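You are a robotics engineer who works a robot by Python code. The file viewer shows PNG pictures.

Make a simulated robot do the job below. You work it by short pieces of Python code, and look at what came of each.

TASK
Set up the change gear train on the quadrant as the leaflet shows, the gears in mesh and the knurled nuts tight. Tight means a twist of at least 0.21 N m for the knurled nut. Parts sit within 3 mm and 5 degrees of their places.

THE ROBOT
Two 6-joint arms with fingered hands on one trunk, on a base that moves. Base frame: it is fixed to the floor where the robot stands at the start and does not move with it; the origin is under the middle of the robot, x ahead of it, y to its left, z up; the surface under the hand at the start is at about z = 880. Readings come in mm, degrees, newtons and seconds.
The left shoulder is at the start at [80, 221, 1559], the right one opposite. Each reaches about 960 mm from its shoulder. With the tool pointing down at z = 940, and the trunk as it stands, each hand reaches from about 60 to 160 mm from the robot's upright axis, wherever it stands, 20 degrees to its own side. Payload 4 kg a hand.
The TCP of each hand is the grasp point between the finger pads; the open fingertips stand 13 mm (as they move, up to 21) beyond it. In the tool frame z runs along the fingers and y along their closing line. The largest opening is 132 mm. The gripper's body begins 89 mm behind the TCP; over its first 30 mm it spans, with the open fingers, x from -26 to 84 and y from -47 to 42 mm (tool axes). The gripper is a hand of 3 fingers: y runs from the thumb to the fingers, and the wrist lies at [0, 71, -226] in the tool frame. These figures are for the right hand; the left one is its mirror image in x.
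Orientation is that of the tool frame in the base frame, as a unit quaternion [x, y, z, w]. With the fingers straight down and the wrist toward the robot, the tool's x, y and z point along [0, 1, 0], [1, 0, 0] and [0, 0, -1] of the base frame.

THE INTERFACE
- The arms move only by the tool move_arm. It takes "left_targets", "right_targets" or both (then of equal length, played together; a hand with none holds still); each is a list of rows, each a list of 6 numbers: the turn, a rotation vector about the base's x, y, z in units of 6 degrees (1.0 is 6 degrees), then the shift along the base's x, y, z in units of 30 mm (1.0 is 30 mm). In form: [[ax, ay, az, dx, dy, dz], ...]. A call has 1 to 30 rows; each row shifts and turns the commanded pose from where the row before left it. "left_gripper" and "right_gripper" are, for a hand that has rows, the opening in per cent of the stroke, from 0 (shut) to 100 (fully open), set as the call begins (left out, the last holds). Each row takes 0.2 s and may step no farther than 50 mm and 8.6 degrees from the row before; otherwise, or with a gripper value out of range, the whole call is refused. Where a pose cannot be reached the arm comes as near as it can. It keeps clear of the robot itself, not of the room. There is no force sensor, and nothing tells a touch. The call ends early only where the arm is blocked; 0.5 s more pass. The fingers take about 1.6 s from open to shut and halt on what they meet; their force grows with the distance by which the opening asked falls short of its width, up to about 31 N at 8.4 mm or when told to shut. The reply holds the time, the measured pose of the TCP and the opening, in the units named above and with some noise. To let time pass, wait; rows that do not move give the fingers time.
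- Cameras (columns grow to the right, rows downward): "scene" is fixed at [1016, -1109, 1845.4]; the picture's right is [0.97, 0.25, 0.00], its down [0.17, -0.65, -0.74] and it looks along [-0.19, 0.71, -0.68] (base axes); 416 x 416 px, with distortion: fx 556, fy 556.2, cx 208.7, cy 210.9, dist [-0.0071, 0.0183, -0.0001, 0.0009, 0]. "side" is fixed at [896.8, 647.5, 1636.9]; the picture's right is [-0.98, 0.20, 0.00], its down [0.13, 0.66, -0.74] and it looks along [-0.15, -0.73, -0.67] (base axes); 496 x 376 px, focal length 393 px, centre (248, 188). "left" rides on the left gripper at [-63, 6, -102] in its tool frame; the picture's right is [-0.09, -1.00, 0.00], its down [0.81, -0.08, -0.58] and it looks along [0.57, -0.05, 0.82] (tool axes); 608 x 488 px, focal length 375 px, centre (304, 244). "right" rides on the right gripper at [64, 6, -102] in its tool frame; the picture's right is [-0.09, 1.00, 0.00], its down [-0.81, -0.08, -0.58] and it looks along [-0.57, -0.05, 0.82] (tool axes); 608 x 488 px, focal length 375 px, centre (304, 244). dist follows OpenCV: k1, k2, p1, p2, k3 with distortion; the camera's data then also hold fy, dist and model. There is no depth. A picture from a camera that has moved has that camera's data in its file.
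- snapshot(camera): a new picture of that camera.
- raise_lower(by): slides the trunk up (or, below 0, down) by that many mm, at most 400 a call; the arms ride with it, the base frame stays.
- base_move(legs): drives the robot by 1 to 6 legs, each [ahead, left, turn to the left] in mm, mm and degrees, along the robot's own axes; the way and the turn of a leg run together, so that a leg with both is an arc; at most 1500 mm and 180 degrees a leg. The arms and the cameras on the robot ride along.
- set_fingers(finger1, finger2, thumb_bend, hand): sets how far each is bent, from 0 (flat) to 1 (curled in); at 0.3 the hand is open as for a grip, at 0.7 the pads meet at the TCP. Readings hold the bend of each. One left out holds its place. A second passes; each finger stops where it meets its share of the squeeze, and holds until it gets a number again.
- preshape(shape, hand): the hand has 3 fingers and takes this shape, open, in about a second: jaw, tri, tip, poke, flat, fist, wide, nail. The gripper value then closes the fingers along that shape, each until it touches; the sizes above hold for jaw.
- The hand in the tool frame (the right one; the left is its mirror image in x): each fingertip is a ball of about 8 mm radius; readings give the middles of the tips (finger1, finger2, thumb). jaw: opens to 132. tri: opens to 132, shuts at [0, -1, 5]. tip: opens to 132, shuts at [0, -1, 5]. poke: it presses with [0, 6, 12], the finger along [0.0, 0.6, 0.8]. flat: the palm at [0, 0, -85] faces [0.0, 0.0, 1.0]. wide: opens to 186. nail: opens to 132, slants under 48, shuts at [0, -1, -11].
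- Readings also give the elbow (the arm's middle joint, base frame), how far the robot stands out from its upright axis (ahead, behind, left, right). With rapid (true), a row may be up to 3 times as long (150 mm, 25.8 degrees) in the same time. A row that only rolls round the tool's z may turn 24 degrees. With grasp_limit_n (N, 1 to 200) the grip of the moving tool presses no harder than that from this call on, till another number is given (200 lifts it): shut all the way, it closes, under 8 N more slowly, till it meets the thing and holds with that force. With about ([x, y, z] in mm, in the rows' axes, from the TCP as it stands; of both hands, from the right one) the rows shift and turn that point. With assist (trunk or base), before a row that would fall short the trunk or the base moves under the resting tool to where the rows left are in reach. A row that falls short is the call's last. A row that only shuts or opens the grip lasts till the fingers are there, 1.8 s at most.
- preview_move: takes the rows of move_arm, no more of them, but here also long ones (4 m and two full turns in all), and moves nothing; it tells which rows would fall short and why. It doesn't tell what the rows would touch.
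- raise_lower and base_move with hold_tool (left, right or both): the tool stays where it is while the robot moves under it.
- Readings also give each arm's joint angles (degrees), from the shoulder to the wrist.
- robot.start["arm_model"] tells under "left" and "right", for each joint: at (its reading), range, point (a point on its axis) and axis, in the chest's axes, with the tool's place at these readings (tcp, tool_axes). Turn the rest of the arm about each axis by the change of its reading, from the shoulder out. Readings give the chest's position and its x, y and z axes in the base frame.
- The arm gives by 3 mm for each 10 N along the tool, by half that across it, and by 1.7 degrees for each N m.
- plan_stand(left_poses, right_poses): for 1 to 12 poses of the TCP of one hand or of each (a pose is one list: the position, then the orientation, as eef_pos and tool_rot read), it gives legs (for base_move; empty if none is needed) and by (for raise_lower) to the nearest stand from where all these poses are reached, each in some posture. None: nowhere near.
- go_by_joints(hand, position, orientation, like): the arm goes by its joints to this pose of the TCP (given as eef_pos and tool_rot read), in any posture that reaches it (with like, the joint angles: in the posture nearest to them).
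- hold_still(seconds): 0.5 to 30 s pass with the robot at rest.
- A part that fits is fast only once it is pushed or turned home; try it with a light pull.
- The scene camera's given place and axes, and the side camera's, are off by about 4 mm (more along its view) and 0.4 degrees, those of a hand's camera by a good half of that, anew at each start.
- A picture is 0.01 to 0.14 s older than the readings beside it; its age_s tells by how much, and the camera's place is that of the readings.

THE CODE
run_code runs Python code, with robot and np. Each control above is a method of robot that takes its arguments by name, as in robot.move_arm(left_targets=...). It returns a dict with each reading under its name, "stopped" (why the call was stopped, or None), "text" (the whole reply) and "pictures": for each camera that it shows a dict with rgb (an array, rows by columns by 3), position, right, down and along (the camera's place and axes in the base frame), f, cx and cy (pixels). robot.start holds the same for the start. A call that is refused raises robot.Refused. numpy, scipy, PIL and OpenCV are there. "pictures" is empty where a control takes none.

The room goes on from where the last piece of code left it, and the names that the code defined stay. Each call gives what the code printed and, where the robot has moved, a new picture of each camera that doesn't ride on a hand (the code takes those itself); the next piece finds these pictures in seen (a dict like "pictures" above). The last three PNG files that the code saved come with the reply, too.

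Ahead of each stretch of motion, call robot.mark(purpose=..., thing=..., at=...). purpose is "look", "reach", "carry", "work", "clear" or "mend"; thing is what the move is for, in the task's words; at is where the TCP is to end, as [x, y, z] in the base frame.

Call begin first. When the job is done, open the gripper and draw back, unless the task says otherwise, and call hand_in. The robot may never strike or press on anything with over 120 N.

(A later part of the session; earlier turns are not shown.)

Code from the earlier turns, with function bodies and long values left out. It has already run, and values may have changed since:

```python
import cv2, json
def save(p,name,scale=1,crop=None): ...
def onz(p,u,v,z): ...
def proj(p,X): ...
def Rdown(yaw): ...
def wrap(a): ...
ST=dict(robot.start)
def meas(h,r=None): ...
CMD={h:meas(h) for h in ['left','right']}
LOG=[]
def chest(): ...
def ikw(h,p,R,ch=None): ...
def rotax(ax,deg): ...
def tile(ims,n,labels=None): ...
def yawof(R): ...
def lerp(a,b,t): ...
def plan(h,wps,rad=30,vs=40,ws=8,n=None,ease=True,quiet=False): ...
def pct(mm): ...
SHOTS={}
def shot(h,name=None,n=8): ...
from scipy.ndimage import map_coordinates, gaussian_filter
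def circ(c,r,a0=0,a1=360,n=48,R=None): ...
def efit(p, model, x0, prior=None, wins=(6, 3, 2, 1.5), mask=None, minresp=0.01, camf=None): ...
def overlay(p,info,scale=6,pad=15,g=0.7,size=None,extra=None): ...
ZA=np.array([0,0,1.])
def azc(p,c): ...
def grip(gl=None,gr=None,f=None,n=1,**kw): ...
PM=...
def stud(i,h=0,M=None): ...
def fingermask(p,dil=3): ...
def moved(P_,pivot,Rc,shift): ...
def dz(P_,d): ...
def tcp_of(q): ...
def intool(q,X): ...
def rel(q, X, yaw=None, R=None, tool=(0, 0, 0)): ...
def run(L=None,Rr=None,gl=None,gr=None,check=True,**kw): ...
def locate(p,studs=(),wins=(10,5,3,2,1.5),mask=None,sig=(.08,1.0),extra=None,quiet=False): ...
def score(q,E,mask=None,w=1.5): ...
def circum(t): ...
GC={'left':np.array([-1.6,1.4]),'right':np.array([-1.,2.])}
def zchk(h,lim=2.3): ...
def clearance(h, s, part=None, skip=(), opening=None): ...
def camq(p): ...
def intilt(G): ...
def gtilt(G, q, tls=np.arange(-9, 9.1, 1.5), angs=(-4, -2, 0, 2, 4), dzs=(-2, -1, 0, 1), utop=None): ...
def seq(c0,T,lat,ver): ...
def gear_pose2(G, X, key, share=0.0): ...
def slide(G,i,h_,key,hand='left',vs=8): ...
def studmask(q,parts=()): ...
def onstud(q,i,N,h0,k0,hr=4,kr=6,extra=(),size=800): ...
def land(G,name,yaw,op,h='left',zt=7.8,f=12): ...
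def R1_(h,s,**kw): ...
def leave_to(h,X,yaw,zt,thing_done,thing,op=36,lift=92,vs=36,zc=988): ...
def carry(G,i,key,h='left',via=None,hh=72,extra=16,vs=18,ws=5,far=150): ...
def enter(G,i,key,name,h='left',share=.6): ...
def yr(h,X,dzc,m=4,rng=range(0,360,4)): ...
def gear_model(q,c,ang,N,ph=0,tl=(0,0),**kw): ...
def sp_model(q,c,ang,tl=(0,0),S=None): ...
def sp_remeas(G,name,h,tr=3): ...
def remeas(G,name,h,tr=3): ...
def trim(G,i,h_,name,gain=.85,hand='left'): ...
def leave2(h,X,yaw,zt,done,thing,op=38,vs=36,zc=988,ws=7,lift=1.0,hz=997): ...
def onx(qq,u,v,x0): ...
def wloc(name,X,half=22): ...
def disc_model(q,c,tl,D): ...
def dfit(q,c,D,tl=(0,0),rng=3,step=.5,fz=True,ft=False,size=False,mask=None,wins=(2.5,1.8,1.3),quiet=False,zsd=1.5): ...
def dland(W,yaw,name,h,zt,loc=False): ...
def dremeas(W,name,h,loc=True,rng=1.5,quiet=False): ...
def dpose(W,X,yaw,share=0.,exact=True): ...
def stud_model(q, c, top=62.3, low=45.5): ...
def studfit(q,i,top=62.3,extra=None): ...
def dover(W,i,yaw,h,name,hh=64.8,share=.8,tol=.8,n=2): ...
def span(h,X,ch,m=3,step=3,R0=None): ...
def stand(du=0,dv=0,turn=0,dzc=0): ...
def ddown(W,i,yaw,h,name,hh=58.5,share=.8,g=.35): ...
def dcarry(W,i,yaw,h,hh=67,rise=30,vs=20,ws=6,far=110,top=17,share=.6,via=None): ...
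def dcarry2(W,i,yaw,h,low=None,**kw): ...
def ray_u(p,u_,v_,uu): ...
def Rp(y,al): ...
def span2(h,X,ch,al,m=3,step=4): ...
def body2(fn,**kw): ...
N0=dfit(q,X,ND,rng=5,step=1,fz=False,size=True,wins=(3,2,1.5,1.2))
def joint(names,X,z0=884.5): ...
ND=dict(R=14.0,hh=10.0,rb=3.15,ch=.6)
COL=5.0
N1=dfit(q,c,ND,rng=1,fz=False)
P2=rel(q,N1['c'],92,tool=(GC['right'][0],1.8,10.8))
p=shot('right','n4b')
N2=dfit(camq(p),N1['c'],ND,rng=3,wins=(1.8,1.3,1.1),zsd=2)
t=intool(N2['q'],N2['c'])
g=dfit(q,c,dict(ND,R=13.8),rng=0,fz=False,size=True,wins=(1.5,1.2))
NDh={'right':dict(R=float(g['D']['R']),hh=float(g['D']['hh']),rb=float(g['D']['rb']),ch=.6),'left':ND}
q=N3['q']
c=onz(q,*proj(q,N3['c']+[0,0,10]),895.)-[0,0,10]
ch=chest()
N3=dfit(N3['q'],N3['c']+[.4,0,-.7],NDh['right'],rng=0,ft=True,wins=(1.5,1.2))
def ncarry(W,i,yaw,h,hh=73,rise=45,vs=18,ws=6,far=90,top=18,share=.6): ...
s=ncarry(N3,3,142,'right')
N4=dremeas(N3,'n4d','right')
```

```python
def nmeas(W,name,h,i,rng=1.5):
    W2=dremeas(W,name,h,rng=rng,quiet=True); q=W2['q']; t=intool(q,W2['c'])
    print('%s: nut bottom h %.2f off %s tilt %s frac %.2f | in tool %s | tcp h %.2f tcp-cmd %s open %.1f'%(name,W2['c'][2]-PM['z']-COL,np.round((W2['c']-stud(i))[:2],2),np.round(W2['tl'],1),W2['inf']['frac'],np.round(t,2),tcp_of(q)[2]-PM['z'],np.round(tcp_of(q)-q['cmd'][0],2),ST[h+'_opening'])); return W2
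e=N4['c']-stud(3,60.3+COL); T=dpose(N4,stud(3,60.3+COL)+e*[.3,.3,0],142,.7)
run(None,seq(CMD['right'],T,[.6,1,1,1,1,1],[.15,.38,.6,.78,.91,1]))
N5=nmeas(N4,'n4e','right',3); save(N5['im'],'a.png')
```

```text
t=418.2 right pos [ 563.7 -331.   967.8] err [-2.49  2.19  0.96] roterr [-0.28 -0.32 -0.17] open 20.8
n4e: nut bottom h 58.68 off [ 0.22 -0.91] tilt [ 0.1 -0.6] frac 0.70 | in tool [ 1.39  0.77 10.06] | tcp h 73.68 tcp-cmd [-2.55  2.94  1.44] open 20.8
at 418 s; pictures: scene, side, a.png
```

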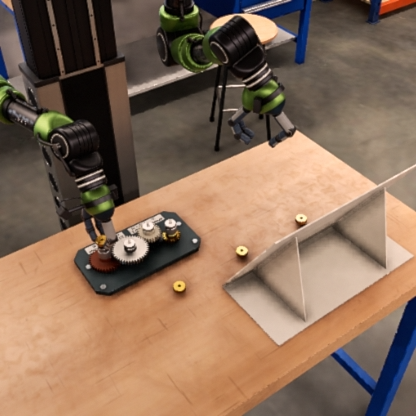

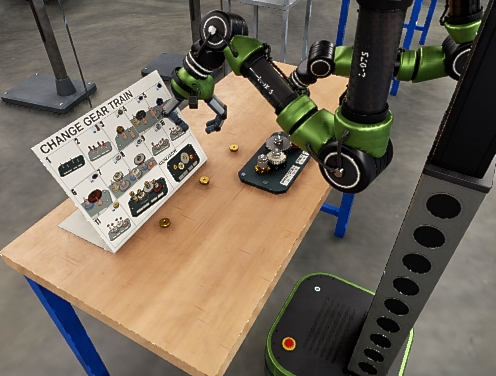

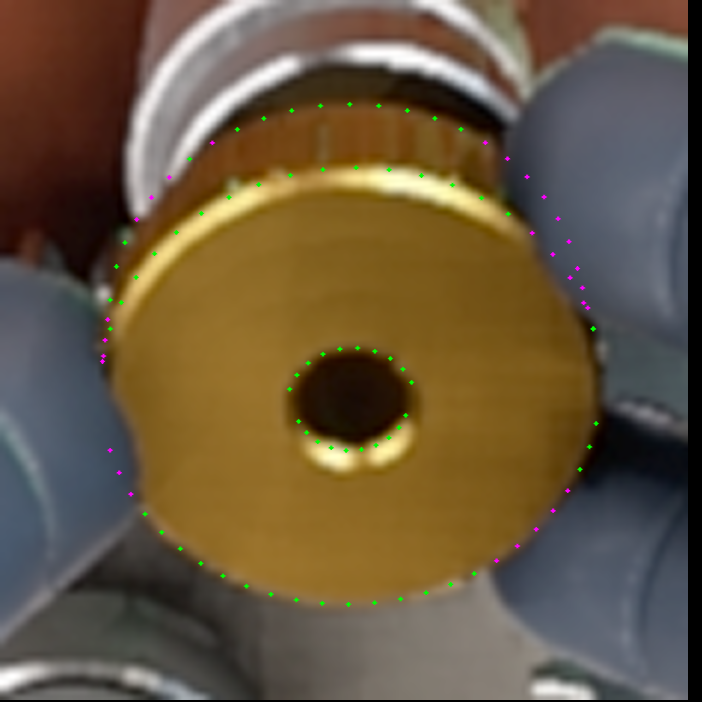

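```python
c0_=CMD['right']; d=np.array([-.1,.4,0]); run(None,[(c0_[0]+d+[0,0,-1.2],c0_[1]),(c0_[0]+d+[0,0,-2.2],c0_[1]),(c0_[0]+d+[0,0,-3],c0_[1])])
N6=nmeas(N5,'n4f','right',3); save(N6['im'],'a.png'); print(ST['text'])
```

```text
t=419.3 right pos [ 563.2 -330.2  965. ] err [-2.89  2.59  1.16] roterr [-0.33 -0.47 -0.17] open 20.7
n4f: nut bottom h 56.52 off [ 0.16 -0.52] tilt [-1.1 -0.7] frac 0.63 | in tool [1.77 0.68 9.74] | tcp h 71.20 tcp-cmd [-2.35  3.3   1.96] open 20.7
time_s: 419.3
left_eef_pos: [864.4, -114.2, 1129.4]
left_tool_rot: [-0.644, 0.765, 0.0, 0.0]
left_opening: 37.1
left_shape: nail
left_bend: [0.63, 0.63, 0.48]
left_fingertips: [[-12.5, 27.3, -11.3], [11.7, 27.3, -11.5], [-0.2, -28.1, -12.1]]
left_joint angles: [-11.3, -10.4, 0.0, 131.4, -25.8, -89.3, -144.5]
left_elbow: [603.9, 146.1, 1209.6]
right_eef_pos: [563.2, -330.2, 965.0]
right_tool_rot: [-0.437, 0.899, 0.008, -0.013]
right_opening: 20.7
right_shape: jaw
right_bend: [0.64, 0.65, 0.64]
right_fingertips: [[12.4, 17.9, 5.3], [-11.6, 15.9, 4.9], [-0.1, -19.4, 3.8]]
right_joint angles: [-18.4, -28.1, 0.0, 116.8, -13.1, -52.2, -160.2]
right_elbow: [201.7, -155.7, 1236.7]
right joints allow a turn about the tool's z of: [100.0, 0.0]
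trunk travel left (down, up): [-840.0, 0.0]
robot x, y, heading: [417.1, 6.0, -41.2]
stands out: [492.0, 290.0, 305.0, 331.0]
chest position: [418.3, 8.0, 1587.7]
chest axes: [[0.7537, -0.6572, -0.0007], [0.6572, 0.7537, 0.0003], [0.0003, -0.0007, 1.0]]
at 419 s; pictures: scene, side, a.png
```

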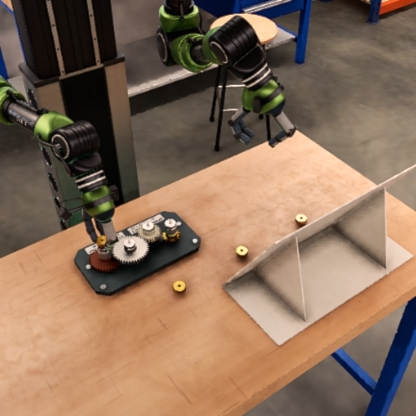

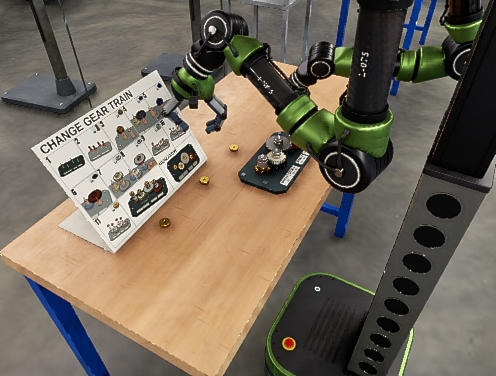

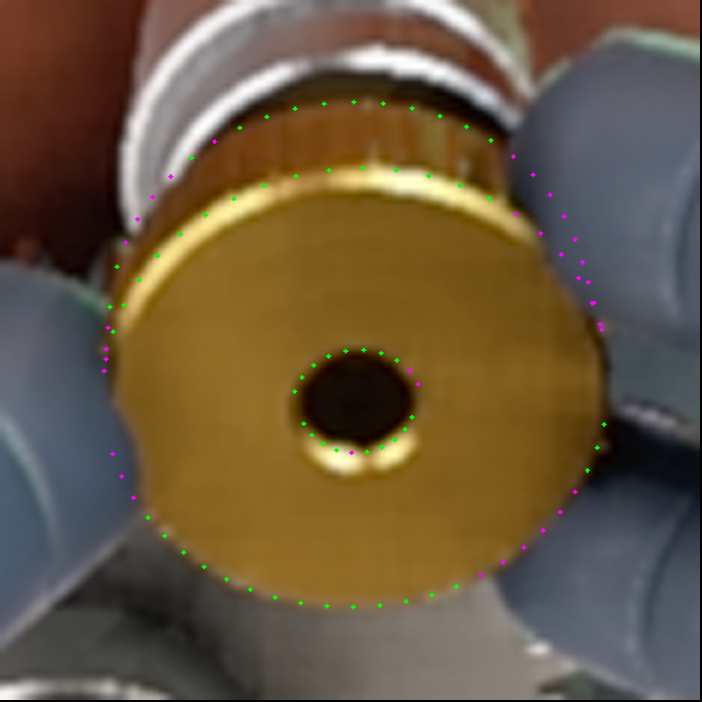

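```python
def turn(h,piv,deg,down,step=8.3,**kw):
    c0=CMD[h]; n=int(np.ceil(abs(deg)/step)); s=[moved(c0,piv,rotax(ZA,deg*k/n),np.array([0,0,-down*k/n])) for k in range(1,n+1)]
    return R1_(h,s,**kw)
robot.mark(purpose='work',thing='first knurled nut',at=[float(v) for v in stud(3,68)])
q=N6['q']; piv=N6['c']-(tcp_of(q)-q['cmd'][0])
turn('right',piv,-95,2.2)
N7=nmeas(N6,'n4g','right',3); save(N7['im'],'a.png'); save(N7['q'],'b.png',1.5); print(ST['right_fingertips'],ST["right joints allow a turn about the tool's z of"])
```

```text
t=422.2 right pos [ 562.2 -334.2  963.4] err [-2.6   1.56  1.76] roterr [-0.57  0.06  0.16] open 21.4
n4g: nut bottom h 56.55 off [0.03 0.09] tilt [ 0.2 -0.3] frac 0.64 | in tool [1.7  0.65 8.69] | tcp h 70.18 tcp-cmd [-2.5   4.02  3.15] open 21.4
[[12.0, 18.5, 3.8], [-11.5, 14.5, 3.7], [-0.1, -19.4, 3.8]] [10.0, -100.0]
at 422 s; pictures: scene, side, a.png, b.png
```

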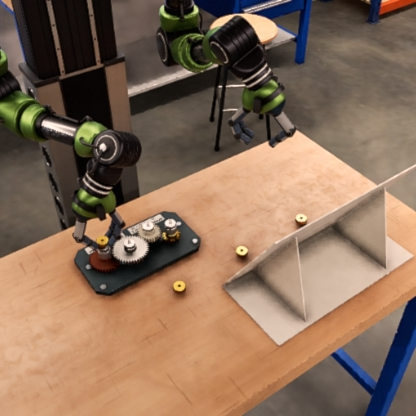

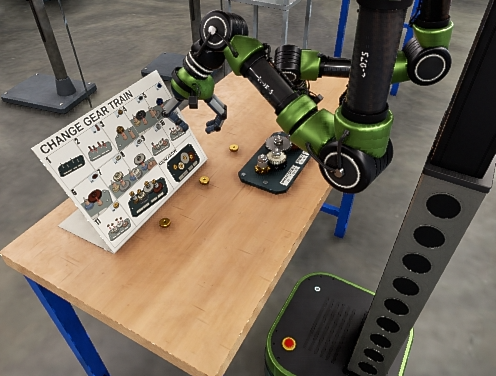

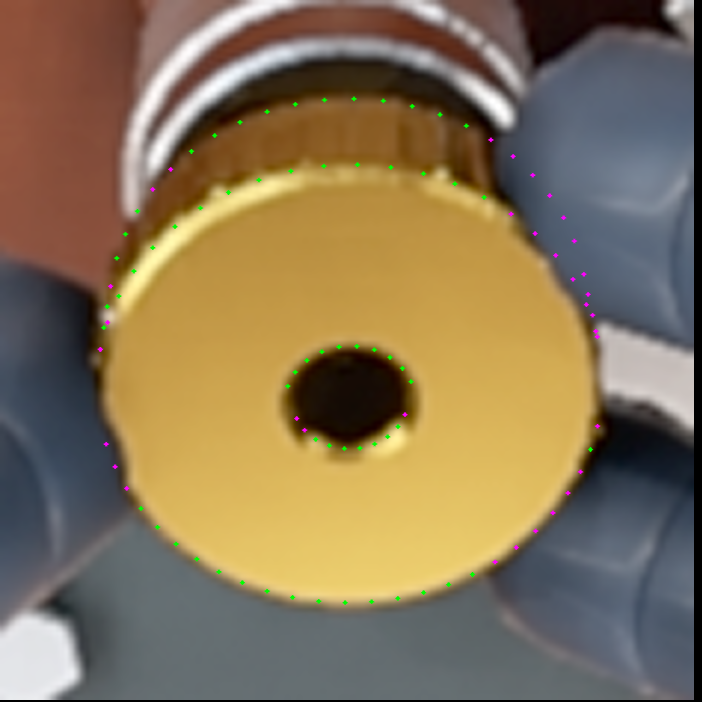

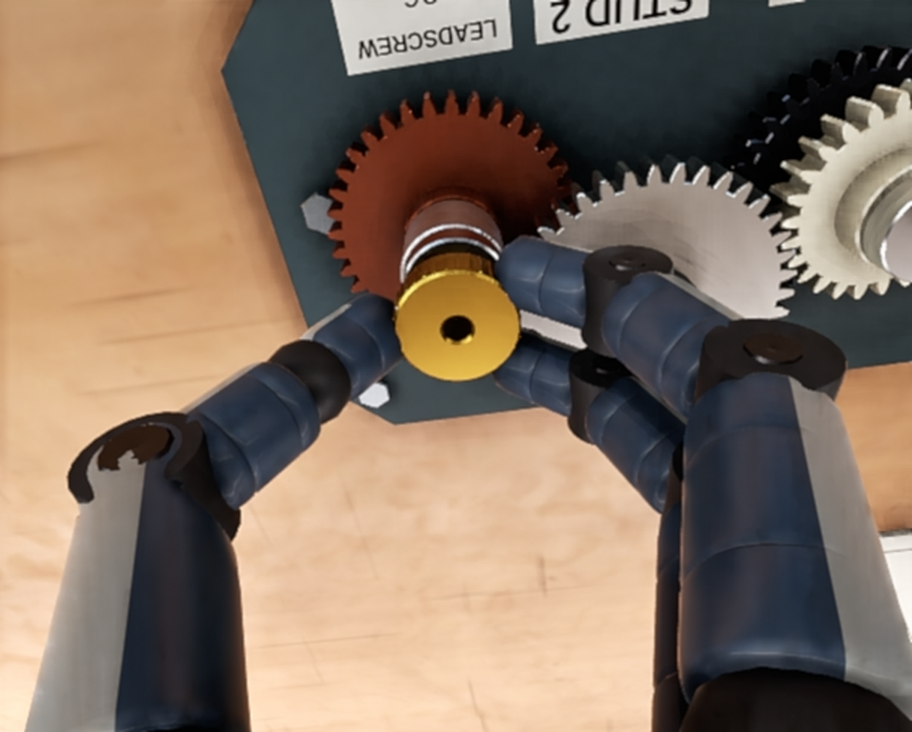

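```python
def rows_roll(h,y1,P1=None,step=19.5):
    c0=CMD[h]; y0=yawof(c0[1]); n=int(np.ceil(abs(wrap(y1-y0))/step)); P1=c0[0] if P1 is None else P1; T=(np.asarray(P1,float),Rdown(y1))
    return [lerp(c0,T,k/n) for k in range(1,n+1)]
def gk(h,v): return {'gl' if h=='left' else 'gr':v}
def stroke(h,P_,y0,y1,f=12,op=34,push=.7,step=16.5,verbose=False):
    # P_: command for the TCP at which the pads meet the middle of the head
    s=[CMD[h]]+rows_roll(h,y0,P_,step=20); R1_(h,s,rapid=True,verbose=verbose,**gk(h,pct(op))); o=ST[h+'_opening']; t0=ST['time_s']
    R1_(h,[CMD[h]],grasp_limit_n=f,verbose=verbose,**gk(h,0)); g=ST[h+'_opening']
    R1_(h,rows_roll(h,y1,P_-[0,0,push],step=step),rapid=True,verbose=verbose)
    print('t %.1f open %.1f grip %.1f -> %.1f'%(ST['time_s'],o,g,ST[h+'_opening']),'err',np.round(meas(h)[0]-CMD[h][0],1),'yaw err %.2f'%wrap(yawof(meas(h)[1])-y1),'tips',ST[h+'_fingertips'])
q=N7['q']; off=np.array([-2.5,3.4,1.8])
P_=np.r_[stud(3)[:2],PM['z']+55.9+COL+9.9]-off; print(P_,CMD['right'][0])
stroke('right',P_,143,46,verbose=True)
N8=nmeas(N7,'n4h','right',3,rng=2.5); save(N8['im'],'a.png')
```

```text
[ 564.08 -333.27  963.6 ] [ 564.8  -335.76  961.64]
t=424.7 right pos [ 561.4 -331.5  963.8] err [-2.68  1.77  0.2 ] roterr [-0.05  0.1  -0.18] open 34.3
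t=426.0 right pos [ 561.2 -331.6  963.5] err [-2.88  1.67 -0.1 ] roterr [-0.05  0.1  -0.28] open 20.6
t=428.0 right pos [ 562.8 -332.2  963.1] err [-1.28  1.07  0.2 ] roterr [-0.32  0.13 -0.05] open 20.1
t 428.0 open 34.3 grip 20.6 -> 20.1 err [-1.3  1.1  0.2] yaw err -0.05 tips [[11.6, 15.5, 5.1], [-12.3, 14.4, 4.0], [-0.1, -20.1, 4.0]]
n4h: nut bottom h 56.71 off [-0.09  0.37] tilt [ 0.3 -0.3] frac 0.67 | in tool [ 1.85 -0.38  8.41] | tcp h 70.12 tcp-cmd [-0.99  2.76  1.82] open 20.1
at 428 s; pictures: scene, side, a.png
```

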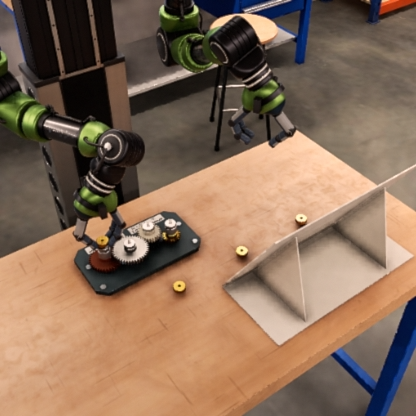

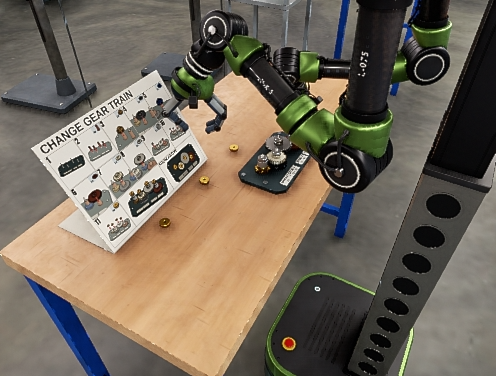

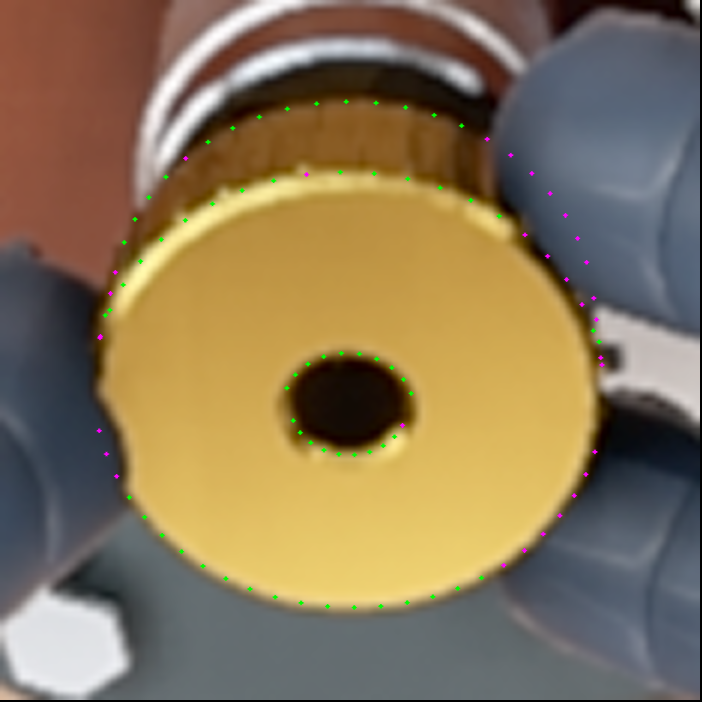

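```python
HW=44.4
def gapfit(q,i,h0,show=False):
    h=q['hand']; D=NDh[h]; m=fingermask(q,3); c=stud(i,HW); a=azc(q,c)
    def wm(x): return [circ(c+[x[0],x[1],8-.5],13,a-50,a+50,24)+(0,),circ(c+[x[0],x[1],8],12.4,a-50,a+50,24)+(0,)]
    best=max([(score(q,disc_model(q,stud(i,hh+COL),(0,0),D),m),hh) for hh in np.arange(h0-3,h0+2.1,.25)])[1]
    x,inf=efit(q,lambda x:disc_model(q,stud(i,x[0]+COL)+x[1]*q['cmd'][1][:,1],(0,0),D),[best,0],wins=(1.5,1.2),mask=m)
    # profile along the line from the near side of the stack
    e=np.array([np.cos(np.radians(a)),np.sin(np.radians(a)),0]); zs=np.arange(40,75,.05); prof=0
    for da in np.arange(-20,21,2.5):
        e=np.array([np.cos(np.radians(a+da)),np.sin(np.radians(a+da)),0]); u=proj(q,stud(i,0)+14*e+zs[:,None]*ZA); prof=prof+np.stack([map_coordinates(q['rgb'][...,k].astype(float),[u[:,1],u[:,0]],order=3,mode='nearest') for k in range(3)],1)/17
    return x[0],zs,prof,overlay(q,inf,size=500,pad=25)
import matplotlib
```

```text
Traceback (most recent call last):
  File "code237", line 12, in <module>
    import matplotlib
ModuleNotFoundError: No module named 'matplotlib'
at 428 s; pictures: none, as the robot has not moved
```

```python
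def profplot(items):
    im=np.full((90*len(items)+30,1400,3),255,np.uint8)
    for k,(nm,zs,pr) in enumerate(items):
        im[k*90:k*90+40]=cv2.resize(np.clip(pr,0,255).astype(np.uint8)[None],(1400,40))
        g=pr.mean(1); P=np.c_[np.linspace(0,1399,len(g)),k*90+88-g/255*48].astype(np.int32); cv2.polylines(im,[P],False,(0,0,0)); cv2.putText(im,nm,(1300,k*90+60),0,.6,(255,0,0),1)
    for z in range(40,76): x=int((z-40)/35*1400); cv2.line(im,(x,0),(x,im.shape[0]-20),(0,160,255) if z%5==0 else (200,220,255),1) if z%5==0 else None; cv2.putText(im,str(z),(x-8,im.shape[0]-5),0,.4,(0,0,0),1)
    return im
it=[]
for nm,W in (('e',N5),('f',N6),('g',N7),('h',N8)):
    z,zs,pr,im=gapfit(W['q'],3,W['c'][2]-PM['z']-COL); print(nm,round(z,2)); it.append((nm,zs,pr))
save(profplot(it),'a.png')
```

```text
e 57.46
f 56.05
g 56.44
h 56.13
at 428 s; pictures: a.png
```

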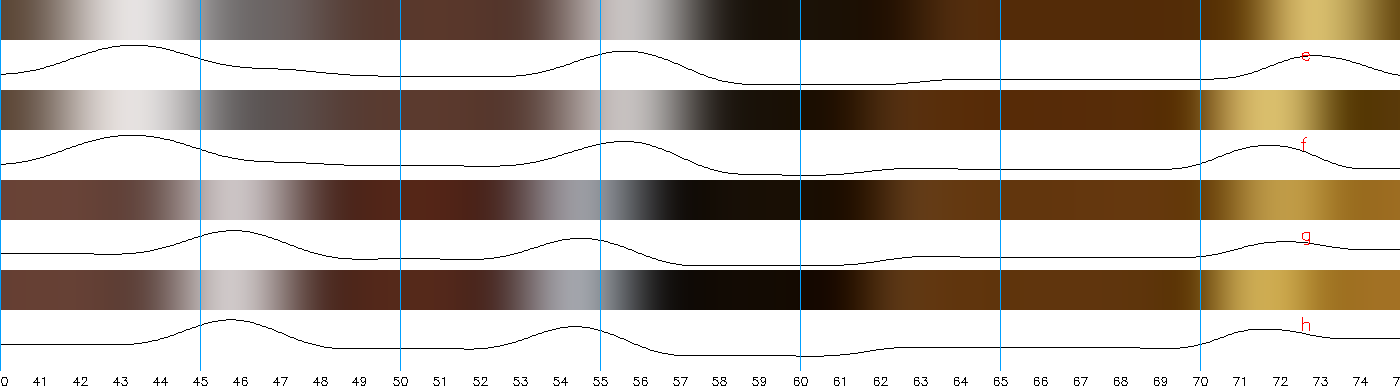

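```python
def stroke(h,P_,y0,y1,f=12,op=33,push=.6,step=16.5):
    R1_(h,[CMD[h]]+rows_roll(h,y0,P_,step=20),rapid=True,verbose=False,**gk(h,pct(op))); o=ST[h+'_opening']
    R1_(h,[CMD[h]]+rows_roll(h,y1,P_-[0,0,push],step=step),rapid=True,grasp_limit_n=f,verbose=False,**gk(h,0))
    print('t %.1f open %.1f grip %.1f'%(ST['time_s'],o,ST[h+'_opening']),'err',np.round(meas(h)[0]-CMD[h][0],1),'yaw err %.2f'%wrap(yawof(meas(h)[1])-y1),'tips',ST[h+'_fingertips'])
def nh(h,i,h0,name):
    q=locate(shot(h,name,n=4),quiet=True); z,zs,pr,im=gapfit(q,i,h0); t=intool(q,stud(i,z+COL)); print('   %s nut bottom %.2f in tool'%(name,z),np.round(t,1)); return z,q,(name,zs,pr),im
def Pn(i,hn,off): return np.r_[stud(i)[:2],PM['z']+hn+COL+9.6]-off
off=np.array([-1.8,2.8,1.8]); hn=56.13; it=[]
for k in range(5):
    stroke('right',Pn(3,hn,off),143,45)
    z,q,pr,im=nh('right',3,hn,'n4s%d'%k); it.append(pr); hn=.5*(z+hn-.28)
    if k==0 and z>56.1: break
save(profplot(it),'a.png'); save(q,'b.png',1.5)
```

```text
t 433.2 open 32.3 grip 19.5 err [-1.5  1.6  0.1] yaw err -0.28 tips [[12.4, 15.9, 5.6], [-11.9, 15.1, 4.2], [0.2, -19.7, 4.0]]
   n4s0 nut bottom 55.82 in tool [ 0.9 -1.   8.6]
t 438.6 open 33.0 grip 20.5 err [-1.9  0.7 -0.3] yaw err -0.18 tips [[12.6, 16.3, 5.0], [-12.7, 14.0, 4.4], [-0.2, -21.5, 3.6]]
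   n4s1 nut bottom 55.46 in tool [ 1.1 -0.8  8.8]
t 444.0 open 33.5 grip 21.4 err [-0.7  3.5  0.8] yaw err -0.28 tips [[12.2, 16.0, 5.1], [-11.8, 14.9, 5.0], [0.3, -20.4, 4.1]]
   n4s2 nut bottom 55.39 in tool [ 0.5 -1.6  9.3]
t 449.3 open 33.6 grip 21.1 err [-0.4  1.7  0.6] yaw err -0.28 tips [[12.0, 15.9, 5.0], [-11.3, 15.2, 5.2], [0.0, -21.5, 4.4]]
   n4s3 nut bottom 54.90 in tool [ 0.4 -1.1  8.4]
t 454.6 open 32.8 grip 22.0 err [-1.1  0.3  1.1] yaw err -0.18 tips [[11.7, 16.2, 4.3], [-12.2, 14.4, 3.9], [-0.1, -21.3, 2.9]]
   n4s4 nut bottom 54.86 in tool [ 1.  -0.9  8.4]
at 455 s; pictures: scene, side, a.png, b.png
```

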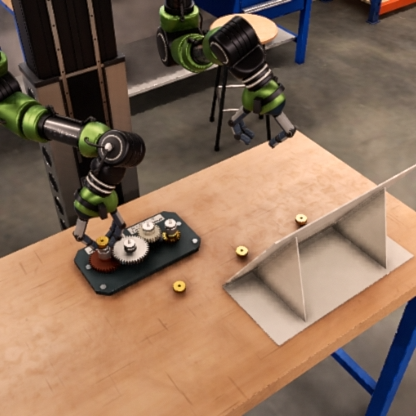

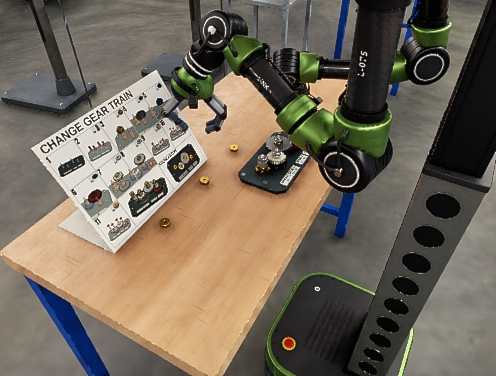

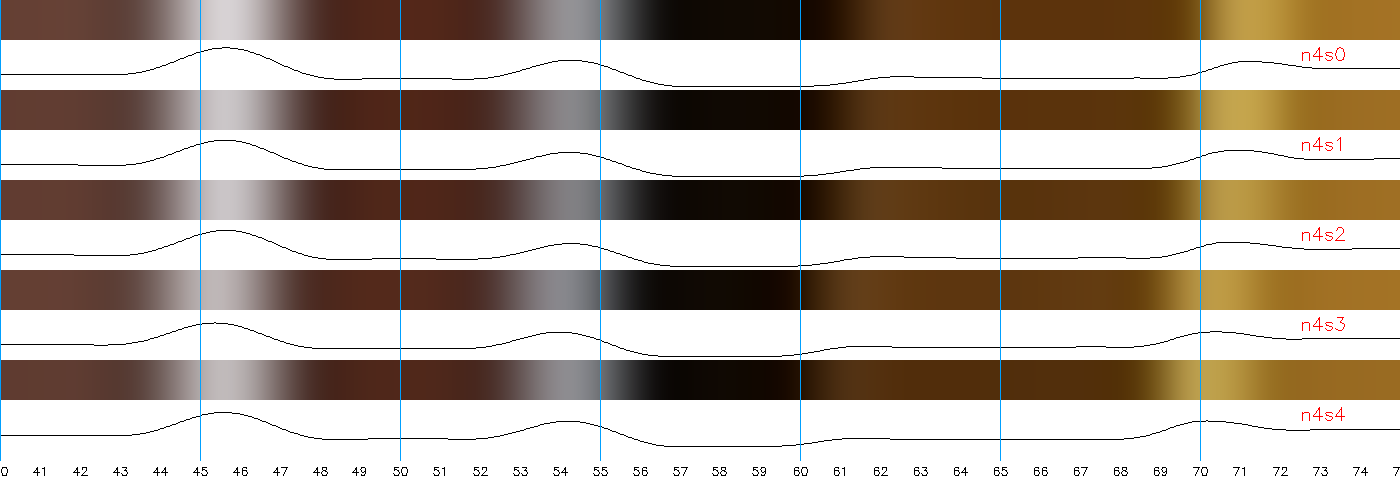

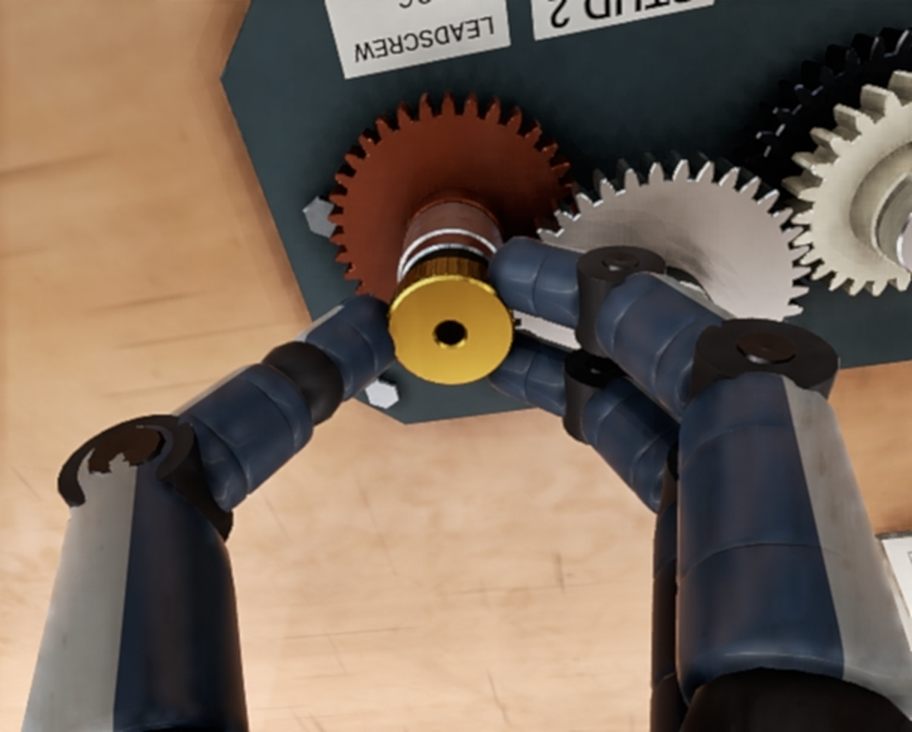

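```python
def tipshift(q,q0):
    # image shift of the three fingertips against a picture without load
    out=[]; h=q['hand']
    for (x0,y0,x1,y1) in BOX[h]:
        a=cv2.cvtColor(q0['rgb'][y0:y1,x0:x1].astype(np.uint8),cv2.COLOR_RGB2GRAY).astype(np.float32); b=cv2.cvtColor(q['rgb'][y0-12:y1+12,x0-12:x1+12].astype(np.uint8),cv2.COLOR_RGB2GRAY).astype(np.float32)
        r=cv2.matchTemplate(cv2.resize(b,None,fx=4,fy=4,interpolation=cv2.INTER_CUBIC),cv2.resize(a,None,fx=4,fy=4,interpolation=cv2.INTER_CUBIC),cv2.TM_CCOEFF_NORMED); _,mx,_,l=cv2.minMaxLoc(r); out.append((l[0]/4-12,l[1]/4-12))
    return out
BOX={'right':[(180,200,255,262),(335,158,415,212),(345,228,400,270)]}
qref=q
def runin(h,i,y0,y1,off,hn,stop,tag,nmax=12,qref=None,f=12):
    Q=[]
    for k in range(nmax):
        stroke(h,Pn(i,hn,off),y0,y1,f=f)
        z,q,pr,im=nh(h,i,hn,tag+'%d'%k); Q.append(q); hn=.4*z+.6*(hn-abs(y0-y1)/360)
        if qref is None: qref=q
        sh=tipshift(q,qref); tw=sh[0][1]-(sh[1][1]+sh[2][1])/2; print('      est %.2f'%hn,'tip shifts',sh,'twist px %.1f'%tw)
        if hn<stop or abs(tw)>3 or not 17<ST[h+'_opening']<26: break
    return hn,Q
hn,Q=runin('right',3,143,45,off,54.75,53.3,'n4t',qref=qref)
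save(tile([cv2.resize(q['rgb'][140:290,210:410],None,fx=2.3,fy=2.3,interpolation=cv2.INTER_CUBIC) for q in [qref]+Q],4),'a.png')
```

```text
t 459.6 open 32.8 grip 20.6 err [-2.2  2.   1.9] yaw err 0.23 tips [[12.2, 15.7, 4.6], [-11.2, 14.6, 5.0], [-0.6, -20.1, 4.1]]
   n4t0 nut bottom 54.65 in tool [-0.3 -1.1  9.3]
      est 54.55 tip shifts [(0.25, 0.0), (-3.0, -0.5), (-3.75, -3.25)] twist px 1.9
t 464.7 open 33.2 grip 20.2 err [-1.   0.3  1. ] yaw err 0.08 tips [[12.0, 17.3, 5.0], [-11.7, 14.8, 3.7], [-0.2, -20.2, 4.6]]
   n4t1 nut bottom 54.72 in tool [ 1.2 -0.5  9.4]
      est 54.45 tip shifts [(2.0, -0.75), (1.0, -1.0), (1.5, -0.5)] twist px 0.0
t 470.1 open 32.6 grip 21.2 err [-0.6  1.7  0.7] yaw err -0.18 tips [[11.5, 15.7, 4.4], [-11.6, 13.9, 5.0], [0.3, -20.5, 2.1]]
   n4t2 nut bottom 54.20 in tool [ 1.2 -1.5  9.3]
      est 54.19 tip shifts [(0.25, -0.25), (-0.25, -0.5), (-1.0, -0.5)] twist px 0.2
t 475.3 open 34.8 grip 22.1 err [-1.4  2.3  1.7] yaw err -0.03 tips [[11.3, 14.6, 5.5], [-12.3, 14.6, 5.5], [0.8, -21.1, 3.1]]
   n4t3 nut bottom 53.87 in tool [-0.5 -1.1  9.7]
      est 53.90 tip shifts [(-1.0, 0.5), (-3.75, 0.0), (-4.75, -3.25)] twist px 2.1
t 480.5 open 35.1 grip 21.9 err [-1.3  1.6  1.3] yaw err -0.18 tips [[12.4, 15.0, 5.4], [-11.4, 12.9, 5.1], [0.9, -20.9, 3.1]]
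   n4t4 nut bottom 53.78 in tool [ 0.7 -1.9  9.7]
      est 53.69 tip shifts [(-2.0, 0.0), (-3.25, 0.0), (-3.25, -0.5)] twist px 0.2
t 485.9 open 33.3 grip 21.6 err [-2.   1.1  3.2] yaw err 0.08 tips [[12.3, 17.5, 5.1], [-12.1, 15.1, 4.6], [-0.5, -20.2, 3.3]]
   n4t5 nut bottom 53.34 in tool [ 0.7 -0.6 10.4]
      est 53.38 tip shifts [(2.5, -0.5), (2.5, -0.5), (1.75, -0.75)] twist px 0.1
t 491.1 open 34.3 grip 23.5 err [-1.2  1.7  2.1] yaw err 0.08 tips [[10.9, 16.0, 3.8], [-12.0, 13.4, 3.0], [0.8, -19.2, 2.6]]
   n4t6 nut bottom 53.40 in tool [ 1.2 -0.5 10.4]
      est 53.23 tip shifts [(0.0, 0.0), (0.75, 0.25), (1.0, 0.0)] twist px -0.1
at 491 s; pictures: scene, side, a.png
```

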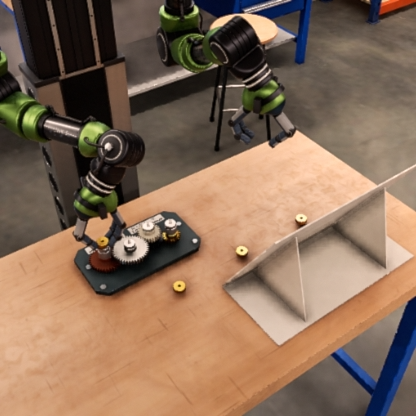

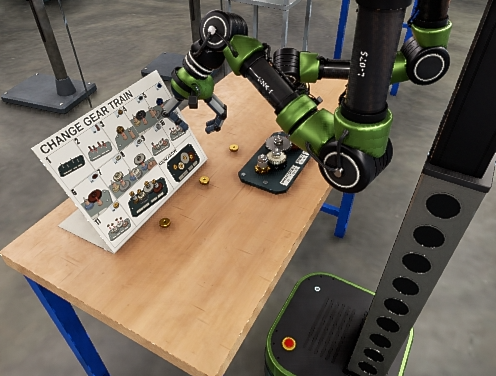

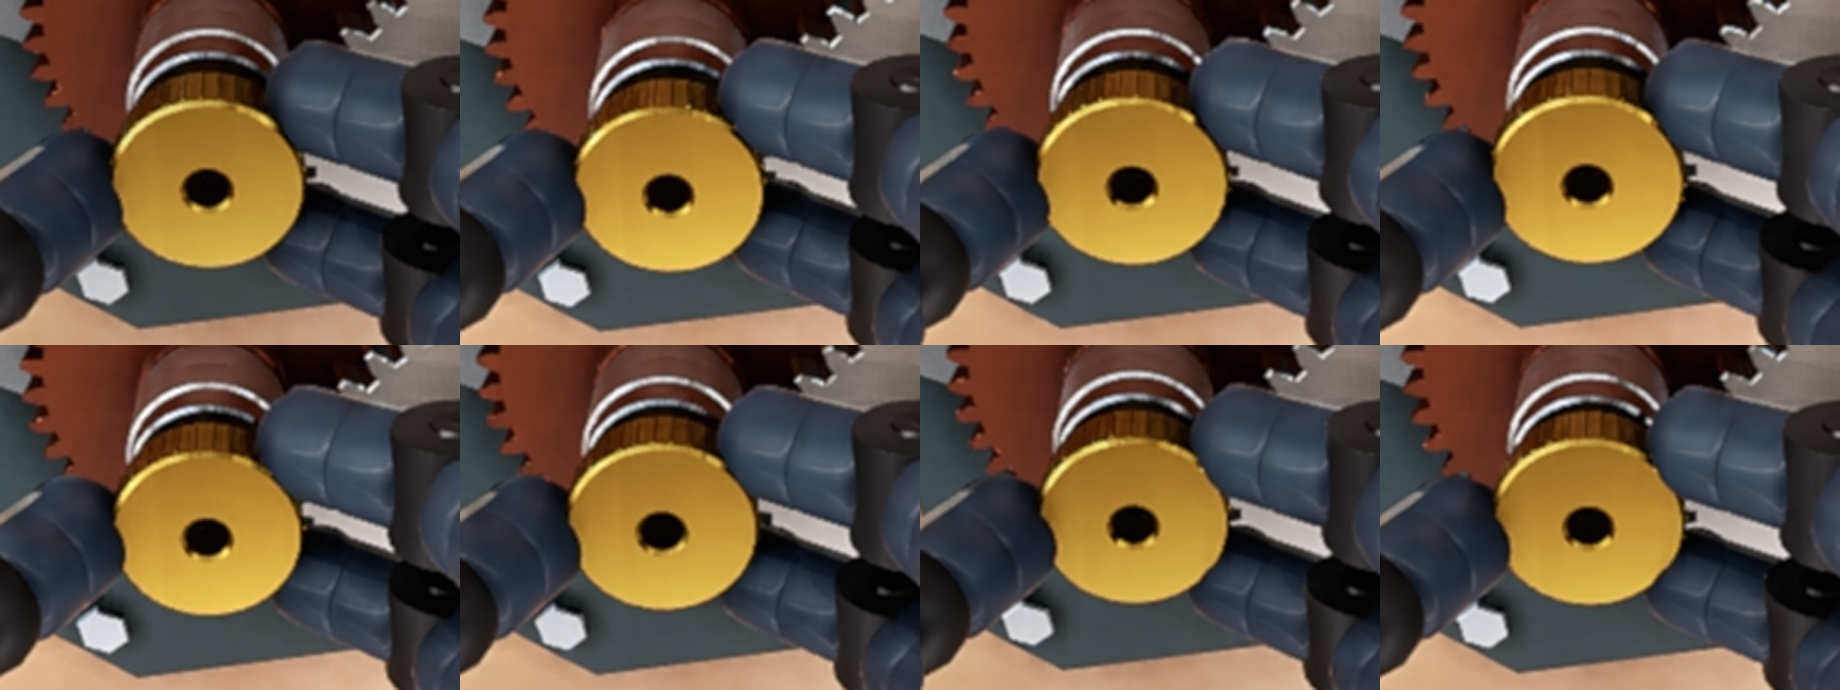

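```python
for s_,c_ in LOG[-18:]:
    print(s_['time_s'],'z',s_['right_eef_pos'][2],'cmd %.1f'%c_['right'][0][2],'err',np.round(np.array(s_['right_eef_pos'])-c_['right'][0],1),s_['right_opening'],s_['chest position'],s_['right_joint angles'])
it=[]
for n_ in ['n4h','n4s4']+['n4t%d'%k for k in range(7)]:
    qq=locate(SHOTS[n_],quiet=True); z,zs,pr,im=gapfit(qq,3,54.5); it.append((n_,zs,pr)); print(n_,round(z,2),round(tcp_of(qq)[2]-PM['z'],2))
save(profplot(it),'a.png')
```

```text
446.8 z 963.0 cmd 962.7 err [-0.8  2.6  0.3] 33.6 [419.0, 7.7, 1587.6] [-17.4, -29.7, 0.0, 117.0, -11.6, -48.2, -162.1]
449.3 z 962.7 cmd 962.1 err [-0.4  1.7  0.6] 21.1 [419.0, 5.5, 1587.3] [-27.5, -14.3, 0.0, 106.2, -36.5, -111.2, -66.0]
452.1 z 963.6 cmd 962.4 err [-1.5  2.9  1.2] 32.8 [418.1, 7.6, 1587.0] [-17.4, -29.6, 0.0, 117.0, -11.5, -48.6, -162.0]
454.6 z 962.9 cmd 961.8 err [-1.1  0.3  1.1] 22.0 [419.1, 6.0, 1586.8] [-27.7, -14.3, 0.0, 106.2, -36.7, -111.3, -66.0]
457.1 z 963.1 cmd 962.2 err [-2.3  0.4  0.9] 32.8 [417.8, 6.9, 1586.7] [-17.4, -29.6, 0.0, 117.0, -11.8, -48.5, -161.9]
459.6 z 963.5 cmd 961.6 err [-2.2  2.   1.9] 20.6 [417.5, 6.8, 1587.4] [-27.8, -14.2, 0.0, 106.1, -36.8, -111.4, -66.2]
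462.2 z 963.7 cmd 961.9 err [-1.4  2.7  1.8] 33.2 [417.2, 7.0, 1587.7] [-17.5, -29.5, 0.0, 117.0, -11.6, -48.5, -162.0]
464.7 z 962.3 cmd 961.3 err [-1.   0.3  1. ] 20.2 [418.3, 4.9, 1587.5] [-27.5, -14.2, 0.0, 106.2, -36.7, -111.2, -66.3]
467.6 z 963.9 cmd 961.9 err [-0.7  3.3  2. ] 32.6 [418.5, 7.5, 1587.5] [-17.7, -29.7, 0.0, 117.1, -11.8, -48.4, -161.8]
470.1 z 962.0 cmd 961.3 err [-0.6  1.7  0.7] 21.2 [419.6, 5.6, 1588.0] [-27.6, -14.1, 0.0, 106.1, -36.7, -111.4, -65.9]
472.6 z 965.1 cmd 961.6 err [-2.4  1.8  3.5] 34.8 [417.7, 8.3, 1587.5] [-17.3, -29.6, 0.0, 117.0, -11.6, -48.4, -162.1]
475.3 z 962.7 cmd 961.0 err [-1.4  2.3  1.7] 22.1 [417.8, 7.8, 1587.5] [-27.6, -14.4, 0.0, 106.3, -36.5, -111.2, -66.0]
477.8 z 962.8 cmd 961.3 err [-2.1  3.4  1.5] 35.1 [417.8, 8.3, 1587.5] [-17.4, -29.6, 0.0, 117.0, -11.3, -48.7, -162.4]
480.5 z 962.0 cmd 960.7 err [-1.3  1.6  1.3] 21.9 [418.5, 4.9, 1586.9] [-27.8, -14.2, 0.0, 106.2, -36.6, -111.4, -65.7]
483.4 z 964.3 cmd 961.1 err [-0.8  2.   3.2] 33.3 [417.5, 7.0, 1586.6] [-17.4, -29.7, 0.0, 117.1, -11.6, -48.4, -162.2]
485.9 z 963.7 cmd 960.5 err [-2.   1.1  3.2] 21.6 [417.4, 6.5, 1587.9] [-27.6, -14.2, 0.0, 106.2, -36.9, -111.3, -66.1]
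488.5 z 963.2 cmd 960.8 err [-1.6  2.5  2.4] 34.3 [419.0, 7.2, 1588.1] [-17.0, -29.6, 0.0, 117.0, -11.0, -48.2, -162.8]
491.1 z 962.3 cmd 960.2 err [-1.2  1.7  2.1] 23.5 [417.9, 6.7, 1587.0] [-27.6, -14.2, 0.0, 106.2, -36.6, -111.2, -66.2]
n4h 56.13 70.12
n4s4 54.86 68.24
n4t0 54.65 68.9
n4t1 54.72 69.09
n4t2 54.2 68.49
n4t3 53.87 68.59
n4t4 53.78 68.49
n4t5 53.34 68.77
n4t6 53.4 68.8
at 491 s; pictures: a.png
```

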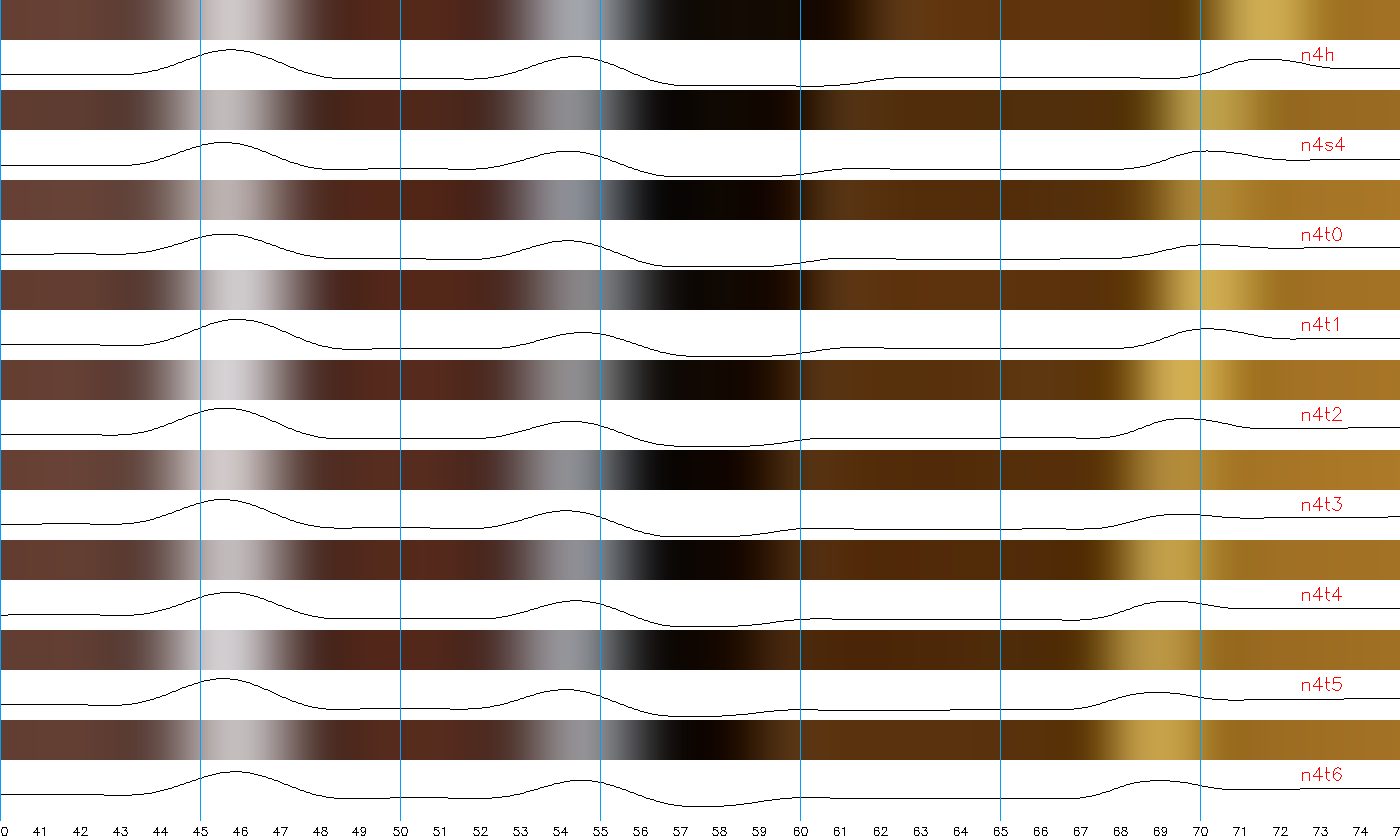

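```python
def runin(h,i,y0,y1,off,hn,stop,tag,nmax=12,qref=None,f=12,zt=8.8):
    Q=[]; off=np.array(off,float)
    for k in range(nmax):
        stroke(h,np.r_[stud(i)[:2],PM['z']+hn+COL+zt+.6]-off,y0,y1,f=f); ye=wrap(yawof(meas(h)[1])-y1)
        z,q,pr,im=nh(h,i,hn,tag+'%d'%k); Q.append(q); hn=.4*z+.6*(hn-abs(y0-y1)/410)
        off[2]=.4*off[2]+.6*(tcp_of(q)-q['cmd'][0])[2]
        if qref is None: qref=q
        sh=tipshift(q,qref); tw=sh[0][1]-sh[1][1]; print('      est %.2f'%hn,'tip shifts',sh,'twist px %.1f'%tw)
        if hn<stop or abs(tw)>1.7 or abs(ye)>.55 or not 17<ST[h+'_opening']<26: break
    return hn,Q,off
off[2]=3.2
hn,Q,off=runin('right',3,143,45,off,53.3,52.0,'n4u',qref=qref,nmax=5)
save(tile([cv2.resize(q['rgb'][140:290,210:410],None,fx=2.3,fy=2.3,interpolation=cv2.INTER_CUBIC) for q in [qref]+Q],4),'a.png')
save(profplot([(str(k),)+gapfit(q,3,53)[1:3] for k,q in enumerate(Q)]),'b.png')
```

```text
t 496.3 open 33.3 grip 20.4 err [-1.2  1.6  2.3] yaw err -0.18 tips [[11.7, 17.2, 5.7], [-11.7, 14.7, 3.0], [0.2, -21.3, 4.0]]
   n4u0 nut bottom 53.02 in tool [ 0.8 -1.1  8.7]
      est 53.04 tip shifts [(-0.5, 0.25), (-2.0, -0.75), (-1.0, -0.5)] twist px 1.0
t 501.7 open 33.5 grip 22.0 err [-1.8  2.5  1.3] yaw err 0.08 tips [[12.4, 15.2, 5.2], [-11.5, 14.7, 4.6], [-0.3, -20.7, 4.2]]
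   n4u1 nut bottom 52.56 in tool [-0.2 -1.4  9.2]
      est 52.71 tip shifts [(-2.25, 0.5), (-3.5, 0.0), (-3.75, -1.75)] twist px 0.5
t 506.7 open 33.3 grip 20.9 err [-1.2  2.4  3.8] yaw err 0.59 tips [[12.4, 15.2, 4.1], [-11.6, 14.0, 4.6], [1.1, -21.3, 3.8]]
   n4u2 nut bottom 52.47 in tool [ 0.4 -1.1  9.2]
      est 52.47 tip shifts [(-2.5, 0.75), (-4.5, 0.5), (-5.0, -2.25)] twist px 0.2
at 507 s; pictures: scene, side, a.png, b.png
```

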